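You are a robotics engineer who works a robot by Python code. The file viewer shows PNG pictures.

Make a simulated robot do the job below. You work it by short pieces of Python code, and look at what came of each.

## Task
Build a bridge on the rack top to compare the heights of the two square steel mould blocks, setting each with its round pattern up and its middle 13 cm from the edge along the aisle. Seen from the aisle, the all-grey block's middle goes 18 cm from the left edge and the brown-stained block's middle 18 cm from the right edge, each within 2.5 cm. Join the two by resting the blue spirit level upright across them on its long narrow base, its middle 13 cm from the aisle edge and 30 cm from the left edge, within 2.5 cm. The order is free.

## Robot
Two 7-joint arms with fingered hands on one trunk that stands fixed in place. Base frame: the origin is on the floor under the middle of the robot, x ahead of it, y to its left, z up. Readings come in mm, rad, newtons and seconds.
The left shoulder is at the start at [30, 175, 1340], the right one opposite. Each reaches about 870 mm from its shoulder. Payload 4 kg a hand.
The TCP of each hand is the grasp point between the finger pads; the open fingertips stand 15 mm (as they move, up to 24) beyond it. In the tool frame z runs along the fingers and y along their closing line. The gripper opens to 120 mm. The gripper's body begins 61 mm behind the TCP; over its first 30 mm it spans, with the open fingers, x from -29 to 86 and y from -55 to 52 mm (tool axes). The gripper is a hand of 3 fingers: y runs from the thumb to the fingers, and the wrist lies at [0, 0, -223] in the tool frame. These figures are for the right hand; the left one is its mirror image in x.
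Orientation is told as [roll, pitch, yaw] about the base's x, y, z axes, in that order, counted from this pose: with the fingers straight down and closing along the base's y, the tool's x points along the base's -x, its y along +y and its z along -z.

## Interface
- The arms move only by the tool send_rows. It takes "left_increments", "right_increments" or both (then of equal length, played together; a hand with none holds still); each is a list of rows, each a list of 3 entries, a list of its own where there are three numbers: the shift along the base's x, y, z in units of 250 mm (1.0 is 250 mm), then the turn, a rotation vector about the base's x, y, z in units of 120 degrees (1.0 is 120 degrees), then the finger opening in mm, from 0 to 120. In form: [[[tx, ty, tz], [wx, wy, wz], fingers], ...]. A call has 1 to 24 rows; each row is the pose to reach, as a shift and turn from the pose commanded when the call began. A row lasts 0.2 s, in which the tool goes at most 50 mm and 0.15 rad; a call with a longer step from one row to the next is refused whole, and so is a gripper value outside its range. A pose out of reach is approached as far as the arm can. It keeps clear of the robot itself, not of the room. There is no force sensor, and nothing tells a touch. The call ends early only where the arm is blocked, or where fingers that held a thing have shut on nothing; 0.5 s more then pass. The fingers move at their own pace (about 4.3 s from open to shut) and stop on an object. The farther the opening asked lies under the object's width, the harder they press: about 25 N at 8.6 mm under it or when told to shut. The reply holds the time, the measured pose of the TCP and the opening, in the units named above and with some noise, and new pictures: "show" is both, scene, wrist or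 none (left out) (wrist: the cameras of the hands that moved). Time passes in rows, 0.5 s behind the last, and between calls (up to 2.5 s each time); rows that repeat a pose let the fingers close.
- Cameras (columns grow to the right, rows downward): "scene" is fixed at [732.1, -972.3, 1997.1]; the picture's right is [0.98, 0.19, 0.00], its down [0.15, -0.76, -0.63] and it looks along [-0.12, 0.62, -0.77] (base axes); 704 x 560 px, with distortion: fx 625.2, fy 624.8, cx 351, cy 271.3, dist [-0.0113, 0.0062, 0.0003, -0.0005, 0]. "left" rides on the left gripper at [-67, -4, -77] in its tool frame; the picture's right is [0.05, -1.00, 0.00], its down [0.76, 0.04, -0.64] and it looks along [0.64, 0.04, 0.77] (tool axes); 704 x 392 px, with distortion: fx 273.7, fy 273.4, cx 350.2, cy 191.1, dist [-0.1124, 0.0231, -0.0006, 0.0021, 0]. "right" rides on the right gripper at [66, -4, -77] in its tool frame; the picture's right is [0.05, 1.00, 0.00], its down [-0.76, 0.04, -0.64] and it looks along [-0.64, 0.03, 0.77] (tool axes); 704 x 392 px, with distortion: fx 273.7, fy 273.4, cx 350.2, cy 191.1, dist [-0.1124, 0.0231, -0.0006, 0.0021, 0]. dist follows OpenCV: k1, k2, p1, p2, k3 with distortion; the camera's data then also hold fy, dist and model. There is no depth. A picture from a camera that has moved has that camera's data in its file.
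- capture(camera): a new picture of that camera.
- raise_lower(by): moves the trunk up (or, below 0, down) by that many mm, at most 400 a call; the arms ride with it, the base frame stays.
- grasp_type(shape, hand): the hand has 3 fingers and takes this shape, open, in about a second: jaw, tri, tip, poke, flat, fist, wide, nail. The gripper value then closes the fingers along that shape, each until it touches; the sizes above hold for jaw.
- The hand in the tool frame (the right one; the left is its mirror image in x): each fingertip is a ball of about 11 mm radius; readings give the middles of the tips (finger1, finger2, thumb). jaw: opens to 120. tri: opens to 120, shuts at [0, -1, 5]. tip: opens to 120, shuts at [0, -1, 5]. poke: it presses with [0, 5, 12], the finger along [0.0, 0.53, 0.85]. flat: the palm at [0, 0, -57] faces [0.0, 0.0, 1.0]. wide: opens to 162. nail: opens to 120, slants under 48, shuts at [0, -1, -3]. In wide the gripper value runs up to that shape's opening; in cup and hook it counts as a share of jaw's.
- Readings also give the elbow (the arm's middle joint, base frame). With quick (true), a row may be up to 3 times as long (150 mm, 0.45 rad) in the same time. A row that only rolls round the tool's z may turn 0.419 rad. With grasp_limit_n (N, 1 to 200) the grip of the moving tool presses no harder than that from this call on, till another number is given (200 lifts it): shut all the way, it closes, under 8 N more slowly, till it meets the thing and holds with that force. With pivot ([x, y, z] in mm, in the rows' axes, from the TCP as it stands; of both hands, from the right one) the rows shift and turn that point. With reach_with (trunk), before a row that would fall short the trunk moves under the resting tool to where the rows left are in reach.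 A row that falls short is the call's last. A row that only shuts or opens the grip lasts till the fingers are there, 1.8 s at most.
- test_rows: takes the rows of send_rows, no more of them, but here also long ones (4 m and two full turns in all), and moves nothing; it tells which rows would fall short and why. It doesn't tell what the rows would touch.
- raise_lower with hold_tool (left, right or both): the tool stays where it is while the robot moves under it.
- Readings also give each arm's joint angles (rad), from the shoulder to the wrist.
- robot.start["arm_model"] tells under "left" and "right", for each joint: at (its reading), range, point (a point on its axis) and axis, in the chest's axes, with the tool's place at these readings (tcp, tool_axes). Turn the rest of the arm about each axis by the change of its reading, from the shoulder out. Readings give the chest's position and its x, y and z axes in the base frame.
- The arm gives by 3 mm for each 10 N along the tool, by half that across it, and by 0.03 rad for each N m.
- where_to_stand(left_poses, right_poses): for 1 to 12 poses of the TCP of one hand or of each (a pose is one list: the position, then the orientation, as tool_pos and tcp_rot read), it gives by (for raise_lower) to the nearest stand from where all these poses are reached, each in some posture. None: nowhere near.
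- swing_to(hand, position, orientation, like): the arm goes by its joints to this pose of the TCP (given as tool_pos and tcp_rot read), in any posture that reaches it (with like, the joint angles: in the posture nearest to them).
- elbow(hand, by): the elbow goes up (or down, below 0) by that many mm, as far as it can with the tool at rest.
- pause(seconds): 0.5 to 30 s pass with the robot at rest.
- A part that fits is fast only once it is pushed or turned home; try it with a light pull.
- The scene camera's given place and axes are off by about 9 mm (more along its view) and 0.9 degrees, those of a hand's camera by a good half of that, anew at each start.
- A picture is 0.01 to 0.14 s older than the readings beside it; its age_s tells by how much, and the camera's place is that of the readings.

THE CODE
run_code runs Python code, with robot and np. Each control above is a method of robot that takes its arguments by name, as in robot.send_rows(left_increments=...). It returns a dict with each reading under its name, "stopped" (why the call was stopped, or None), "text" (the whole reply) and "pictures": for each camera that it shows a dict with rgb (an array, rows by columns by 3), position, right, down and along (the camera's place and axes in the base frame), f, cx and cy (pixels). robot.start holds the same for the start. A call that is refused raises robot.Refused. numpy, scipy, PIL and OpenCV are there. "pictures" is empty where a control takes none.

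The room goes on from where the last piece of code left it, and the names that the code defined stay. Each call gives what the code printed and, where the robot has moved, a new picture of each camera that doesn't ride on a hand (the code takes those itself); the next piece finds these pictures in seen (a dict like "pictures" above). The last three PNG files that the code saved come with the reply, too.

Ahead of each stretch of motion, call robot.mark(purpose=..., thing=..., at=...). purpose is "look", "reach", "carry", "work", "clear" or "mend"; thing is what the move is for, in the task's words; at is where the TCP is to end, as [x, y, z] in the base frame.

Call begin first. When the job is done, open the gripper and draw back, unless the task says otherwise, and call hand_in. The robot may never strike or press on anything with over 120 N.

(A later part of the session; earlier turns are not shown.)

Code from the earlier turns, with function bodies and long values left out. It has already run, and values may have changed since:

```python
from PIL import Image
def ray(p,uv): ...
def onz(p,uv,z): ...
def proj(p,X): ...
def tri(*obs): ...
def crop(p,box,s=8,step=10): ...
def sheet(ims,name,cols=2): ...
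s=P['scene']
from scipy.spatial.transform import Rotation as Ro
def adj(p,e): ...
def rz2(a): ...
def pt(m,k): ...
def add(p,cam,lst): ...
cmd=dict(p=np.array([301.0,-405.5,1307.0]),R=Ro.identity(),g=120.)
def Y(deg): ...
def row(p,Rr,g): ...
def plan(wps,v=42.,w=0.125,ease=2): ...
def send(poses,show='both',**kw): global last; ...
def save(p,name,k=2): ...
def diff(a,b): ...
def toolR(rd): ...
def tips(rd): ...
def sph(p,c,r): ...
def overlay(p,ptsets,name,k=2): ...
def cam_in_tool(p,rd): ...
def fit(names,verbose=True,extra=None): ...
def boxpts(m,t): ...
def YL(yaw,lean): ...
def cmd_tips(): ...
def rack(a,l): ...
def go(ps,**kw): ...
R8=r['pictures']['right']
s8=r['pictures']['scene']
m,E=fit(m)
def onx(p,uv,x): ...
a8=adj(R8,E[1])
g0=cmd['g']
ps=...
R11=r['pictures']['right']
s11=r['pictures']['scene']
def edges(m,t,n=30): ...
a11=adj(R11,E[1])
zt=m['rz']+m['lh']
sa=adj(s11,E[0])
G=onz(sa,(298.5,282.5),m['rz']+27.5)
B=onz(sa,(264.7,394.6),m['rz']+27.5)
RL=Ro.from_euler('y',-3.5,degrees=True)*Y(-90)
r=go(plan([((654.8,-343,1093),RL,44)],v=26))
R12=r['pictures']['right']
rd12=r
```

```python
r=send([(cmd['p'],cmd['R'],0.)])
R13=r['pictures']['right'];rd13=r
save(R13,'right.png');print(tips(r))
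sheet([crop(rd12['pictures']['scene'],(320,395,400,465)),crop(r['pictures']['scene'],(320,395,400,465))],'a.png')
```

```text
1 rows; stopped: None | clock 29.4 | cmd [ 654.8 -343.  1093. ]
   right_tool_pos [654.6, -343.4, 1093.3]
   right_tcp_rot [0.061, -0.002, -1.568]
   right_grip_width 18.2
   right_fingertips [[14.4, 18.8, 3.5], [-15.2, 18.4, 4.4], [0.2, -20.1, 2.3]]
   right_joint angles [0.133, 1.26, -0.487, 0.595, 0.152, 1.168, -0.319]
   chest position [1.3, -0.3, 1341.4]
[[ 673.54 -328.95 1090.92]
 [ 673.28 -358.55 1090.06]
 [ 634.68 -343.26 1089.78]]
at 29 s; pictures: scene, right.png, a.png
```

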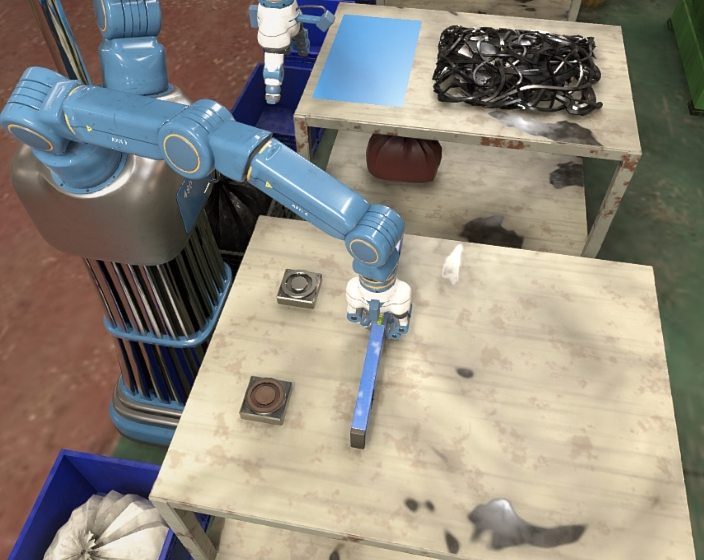

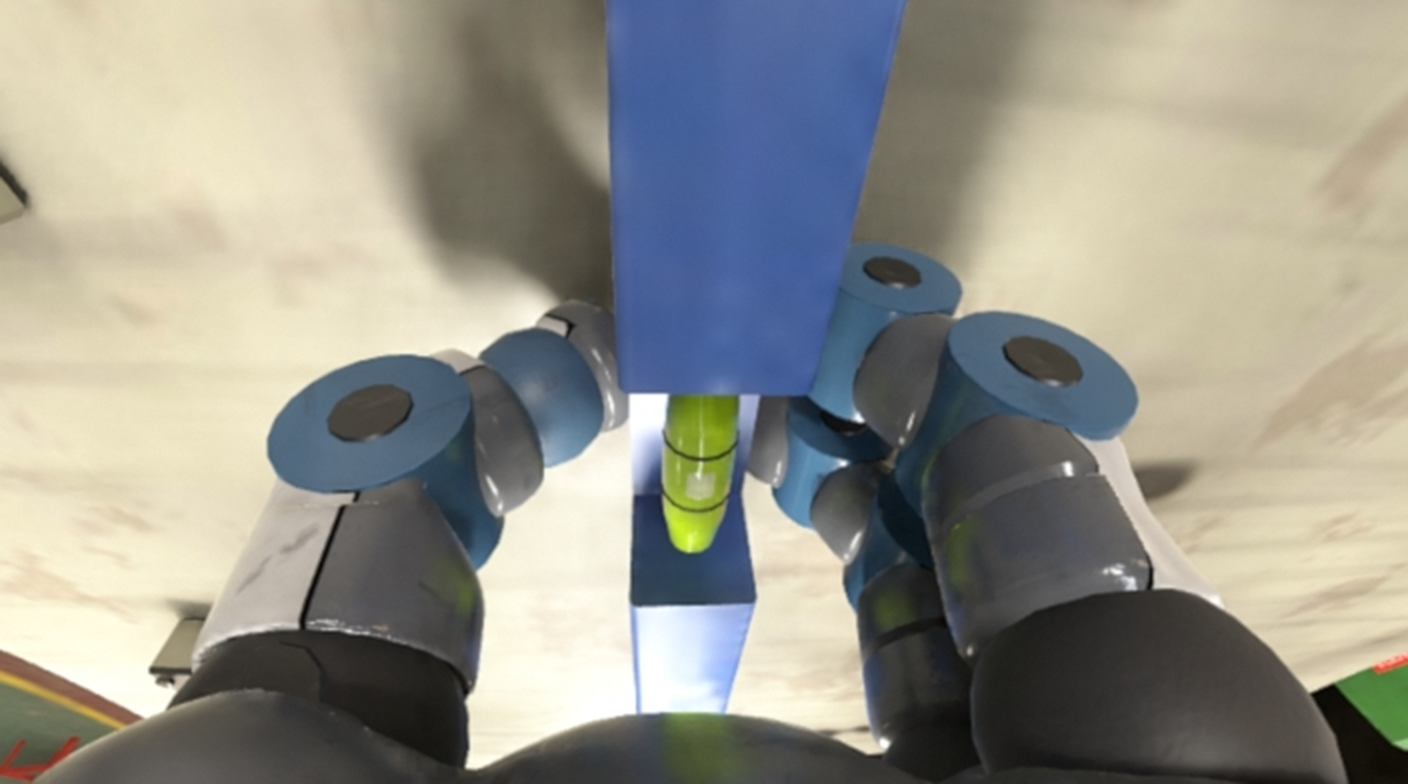

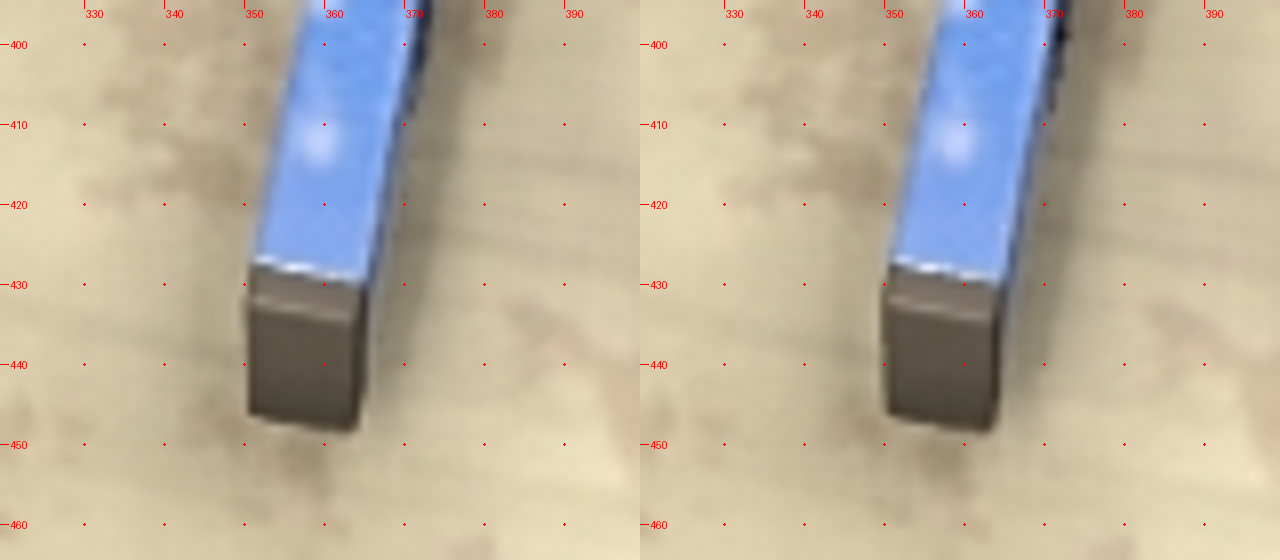

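```python
print(rack(130,300))
RL2=Y(0.3)*RL
robot.mark(purpose='carry',thing='blue spirit level',at=[495,-405,1120])
ps=plan([((650,-344.5,1128),RL,0),((580,-372,1162),RL,0),((499,-403.5,1146),RL2,0),((494.5,-405,1123),RL2,0)],v=27,ease=3)+[(np.array([494.5,-405,1119.5]),RL2,0.)]
r=go(ps)
R14=r['pictures']['right'];rd14=r;s14=r['pictures']['scene']
save(R14,'right.png')
crop(s14,(215,230,355,500),4).save('a.png')
Image.fromarray(diff(R13,R14)).save('c.png')
```

```text
[ 494.59 -406.05 1069.49]
13 rows; stopped: None | clock 32.3 | cmd [ 494.5 -405.  1119.5]
   right_tool_pos [493.5, -405.4, 1121.0]
   right_tcp_rot [0.061, 0.0, -1.568]
   right_grip_width 17.9
   right_fingertips [[14.4, 18.8, 3.5], [-15.2, 18.4, 4.4], [0.2, -20.1, 2.3]]
   right_joint angles [0.066, 0.73, -0.567, 1.566, 0.129, 0.71, -0.571]
   chest position [1.2, -0.6, 1340.7]
at 32 s; pictures: scene, right.png, a.png, c.png
```

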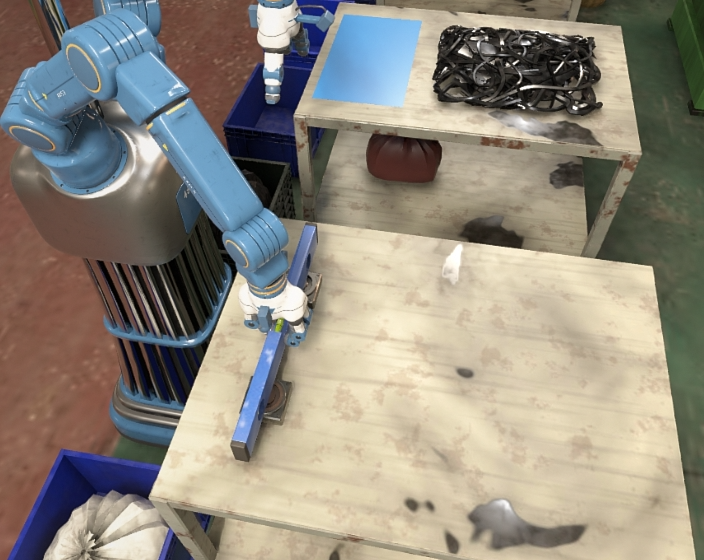

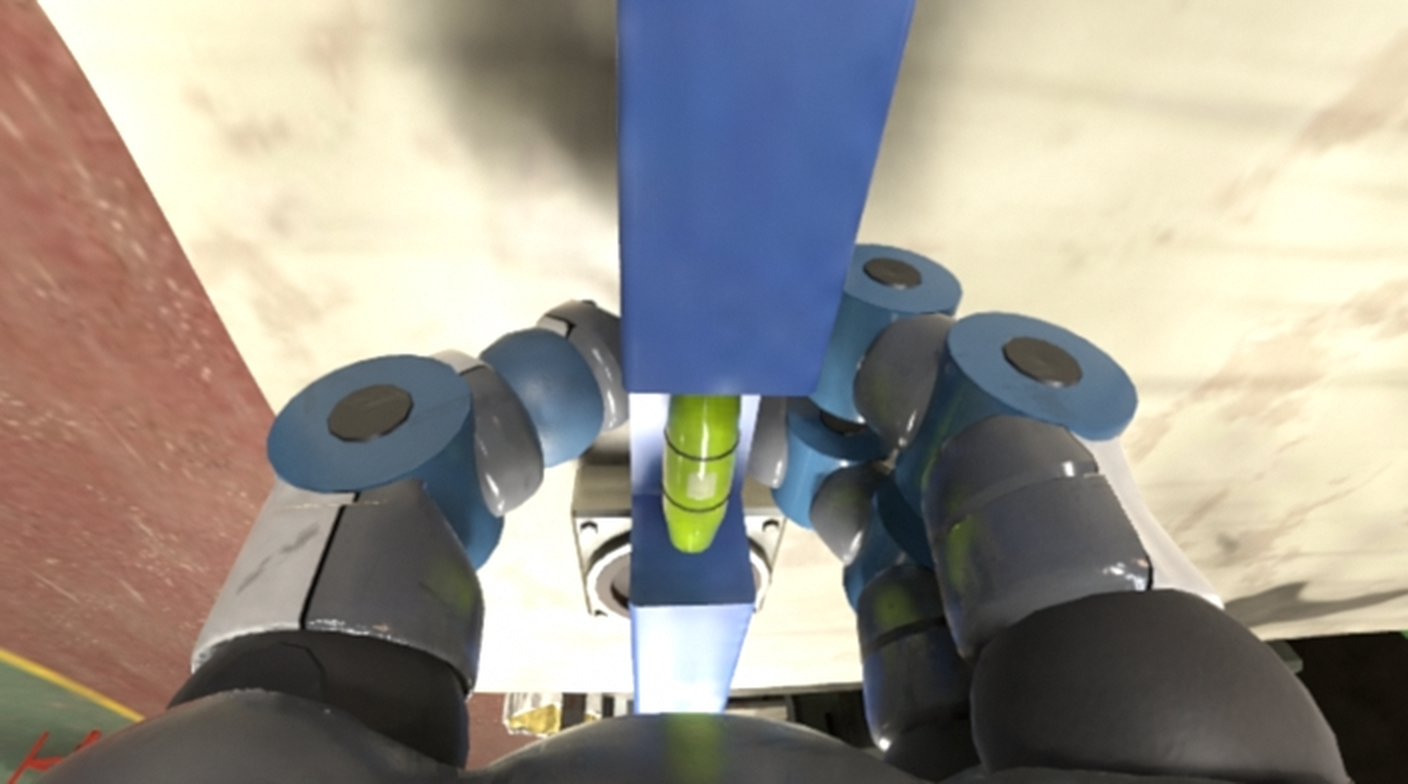

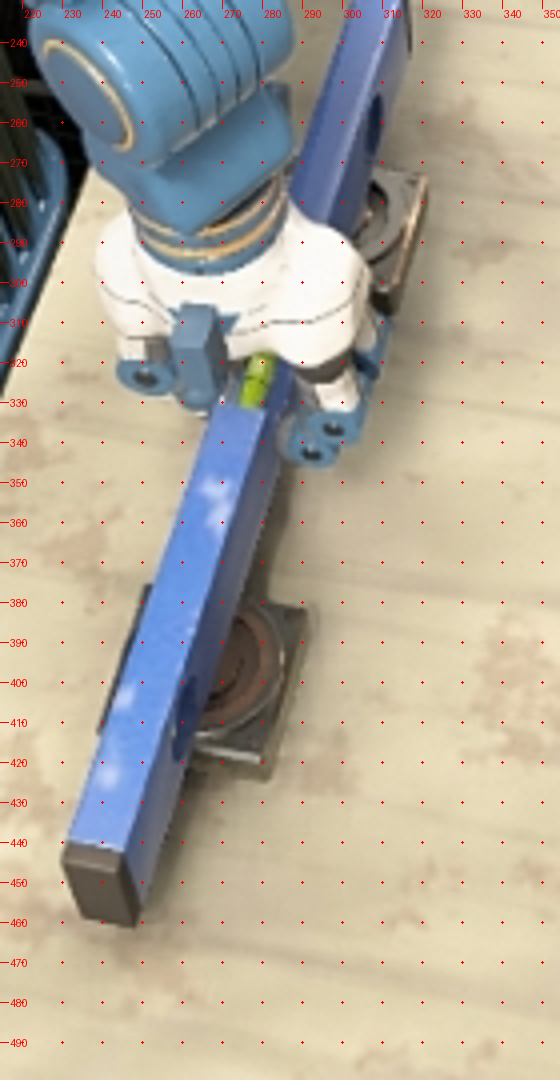

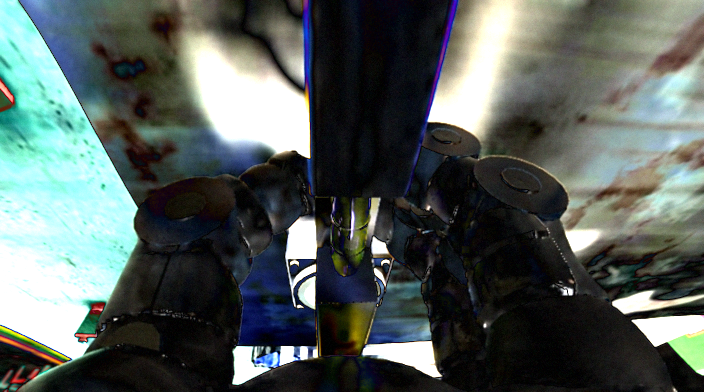

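```python
robot.mark(purpose='clear',thing='blue spirit level',at=[400,-420,1290])
r=send([(cmd['p'],cmd['R'],56.)],show='none')
assert r['right_grip_width']>48
r=go(plan([((493,-405,1185),RL2,68),((400,-420,1290),RL2,90)]))
R15=r['pictures']['right'];rd15=r
s15=robot.capture(camera='scene')['pictures']['scene']
save(R15,'right.png')
crop(s15,(215,210,355,480),4).save('a.png')
sheet([crop(s15,(275,210,355,280)),crop(s15,(205,405,285,475))],'b.png')
```

```text
1 rows; stopped: None | clock 34.2 | cmd [ 494.5 -405.  1119.5]
   right_tool_pos [493.6, -404.9, 1120.8]
   right_tcp_rot [0.061, 0.0, -1.568]
   right_grip_width 55.7
   right_fingertips [[14.8, 38.8, 4.3], [-15.0, 38.6, 4.9], [0.1, -40.0, 2.7]]
   right_joint angles [0.068, 0.73, -0.565, 1.564, 0.129, 0.71, -0.571]
   chest position [0.8, -0.3, 1340.7]
8 rows; stopped: None | clock 36.2 | cmd [ 400. -420. 1290.]
   right_tool_pos [399.2, -421.5, 1289.1]
   right_tcp_rot [0.063, 0.0, -1.569]
   right_grip_width 90.2
   right_fingertips [[14.5, 55.8, 4.8], [-14.8, 55.5, 5.1], [-0.1, -56.8, 2.4]]
   right_joint angles [-0.188, 0.23, -0.752, 1.756, -0.131, 0.983, -0.483]
   chest position [0.7, -0.3, 1341.4]
at 36 s; pictures: scene, right.png, a.png, b.png
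```

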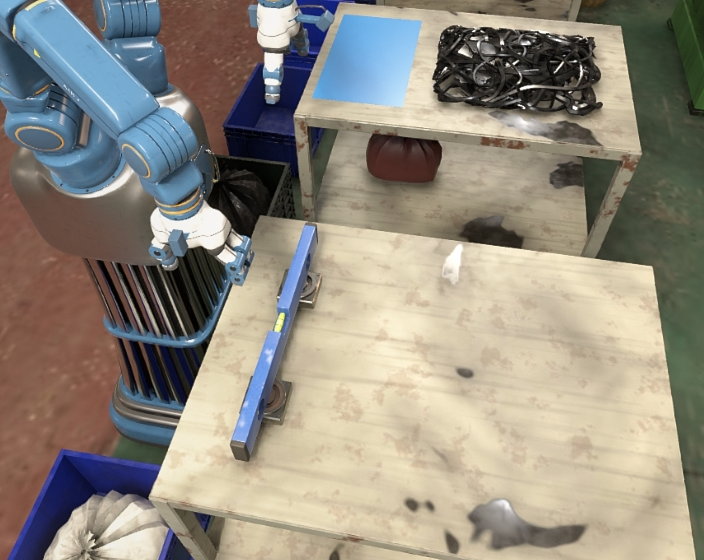

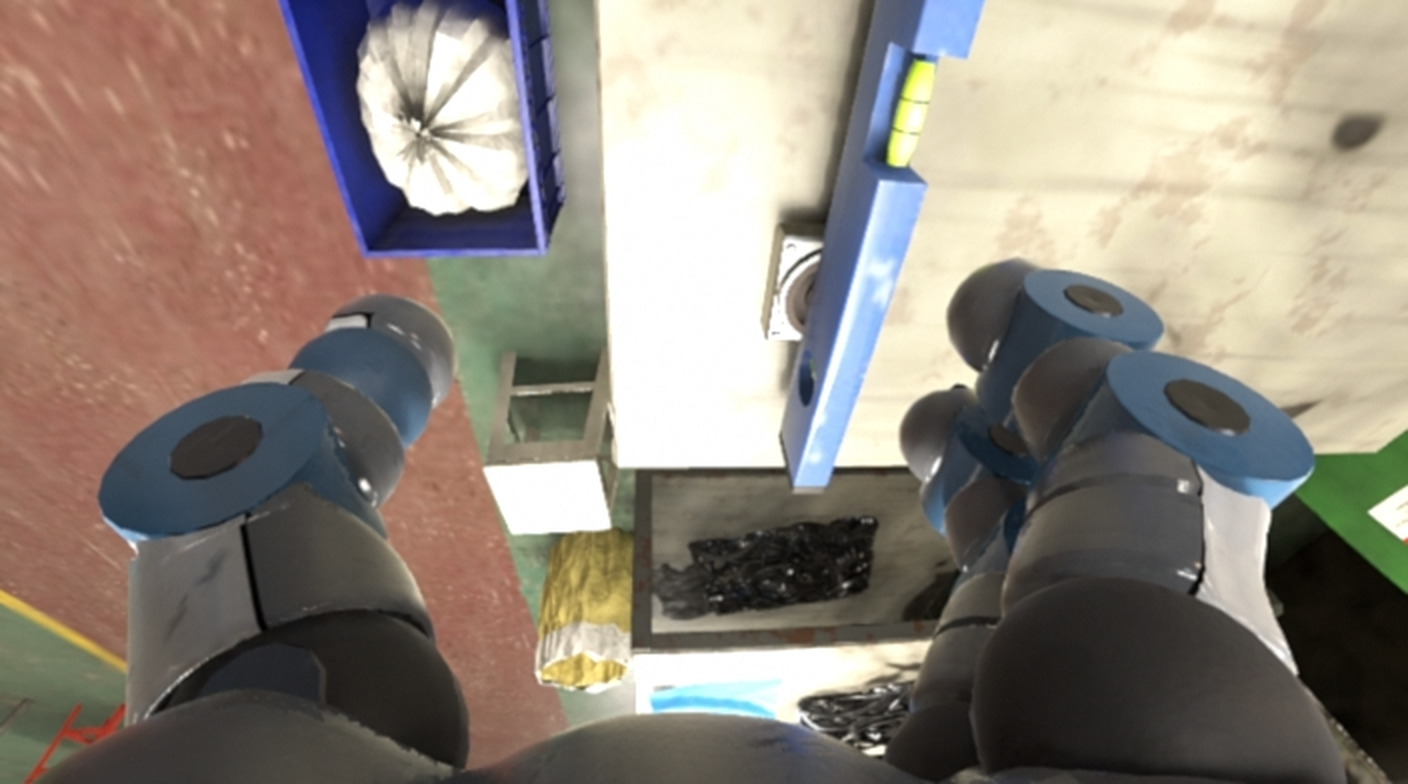

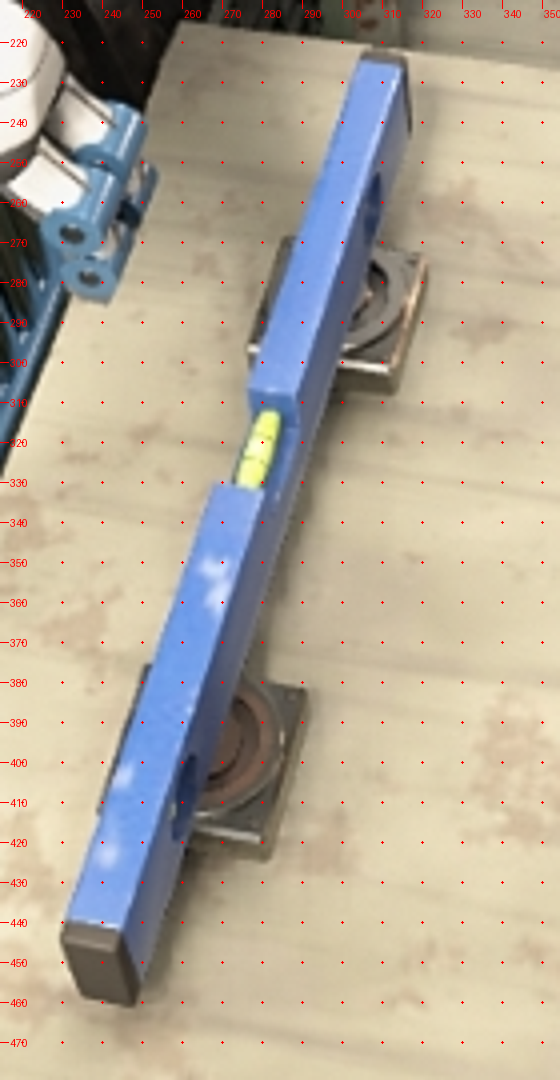

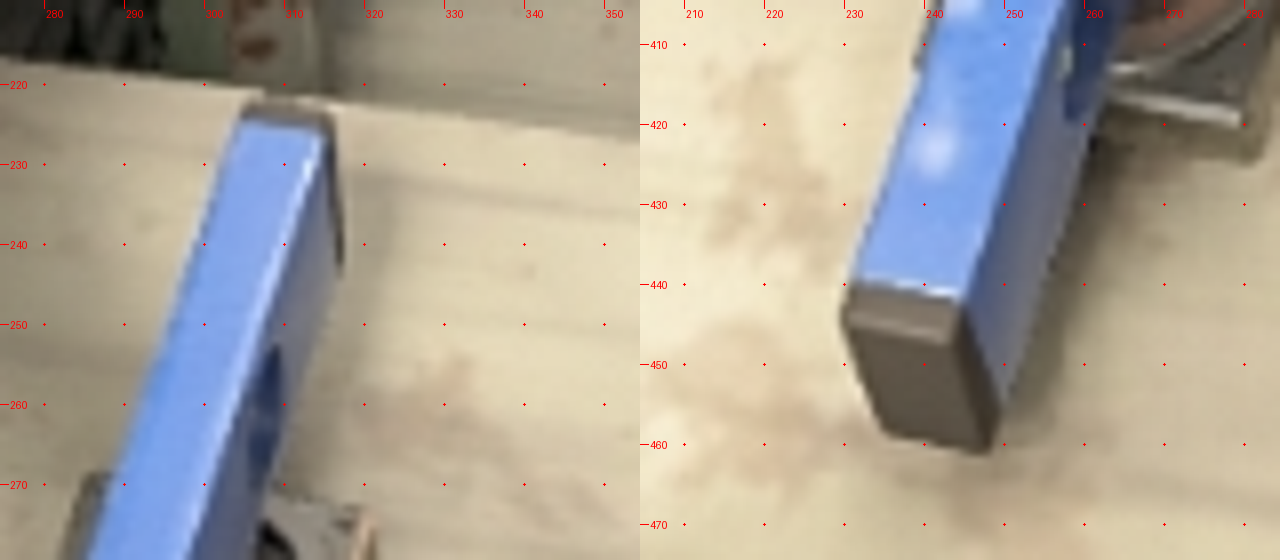

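```python
s16=robot.capture(camera='scene')['pictures']['scene'];sa=adj(s16,E[0])
zt=m['rz']+27.6+m['lh']
C=np.array([onz(sa,uv,zt) for uv in [(304.7,221.7),(316,223),(229.5,444.7),(244,447)]]);print(C)
def rel(X):
    v=rz2(m['ryaw']).T@(X-[m['rx'],m['ry'],m['rz']]);return dict(aisle=round(v[0]),left=round(-v[1]),right=round(m['W']+v[1]))
print('level',rel(C.mean(0)),'grey',rel(G),'brown',rel(B))
print('vial',tri((sa,(279,322)),(adj(R15,E[1]),(455,57))))
Image.fromarray(np.hstack([diff(s,s16),diff(s11,s16)])).save('c.png')
```

```text
[[ 484.54 -181.72 1147.46]
 [ 506.12 -181.25 1147.46]
 [ 481.45 -630.47 1147.46]
 [ 502.83 -630.01 1147.46]]
level {'aisle': 129, 'left': 300, 'right': 291} grey {'aisle': 130, 'left': 181, 'right': 410} brown {'aisle': 131, 'left': 413, 'right': 177}
vial (array([ 493.37, -404.98, 1137.49]), [0.0, 0.0])
at 36 s; pictures: c.png
```

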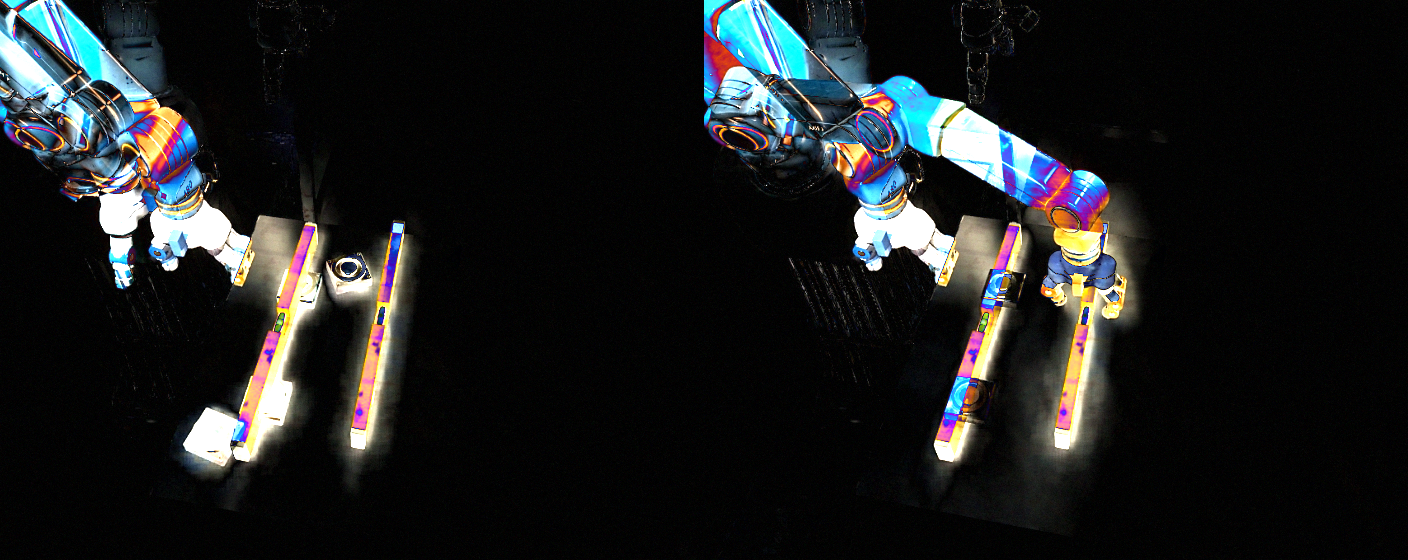

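Request:
hand_in()

```text
Handed in.
```

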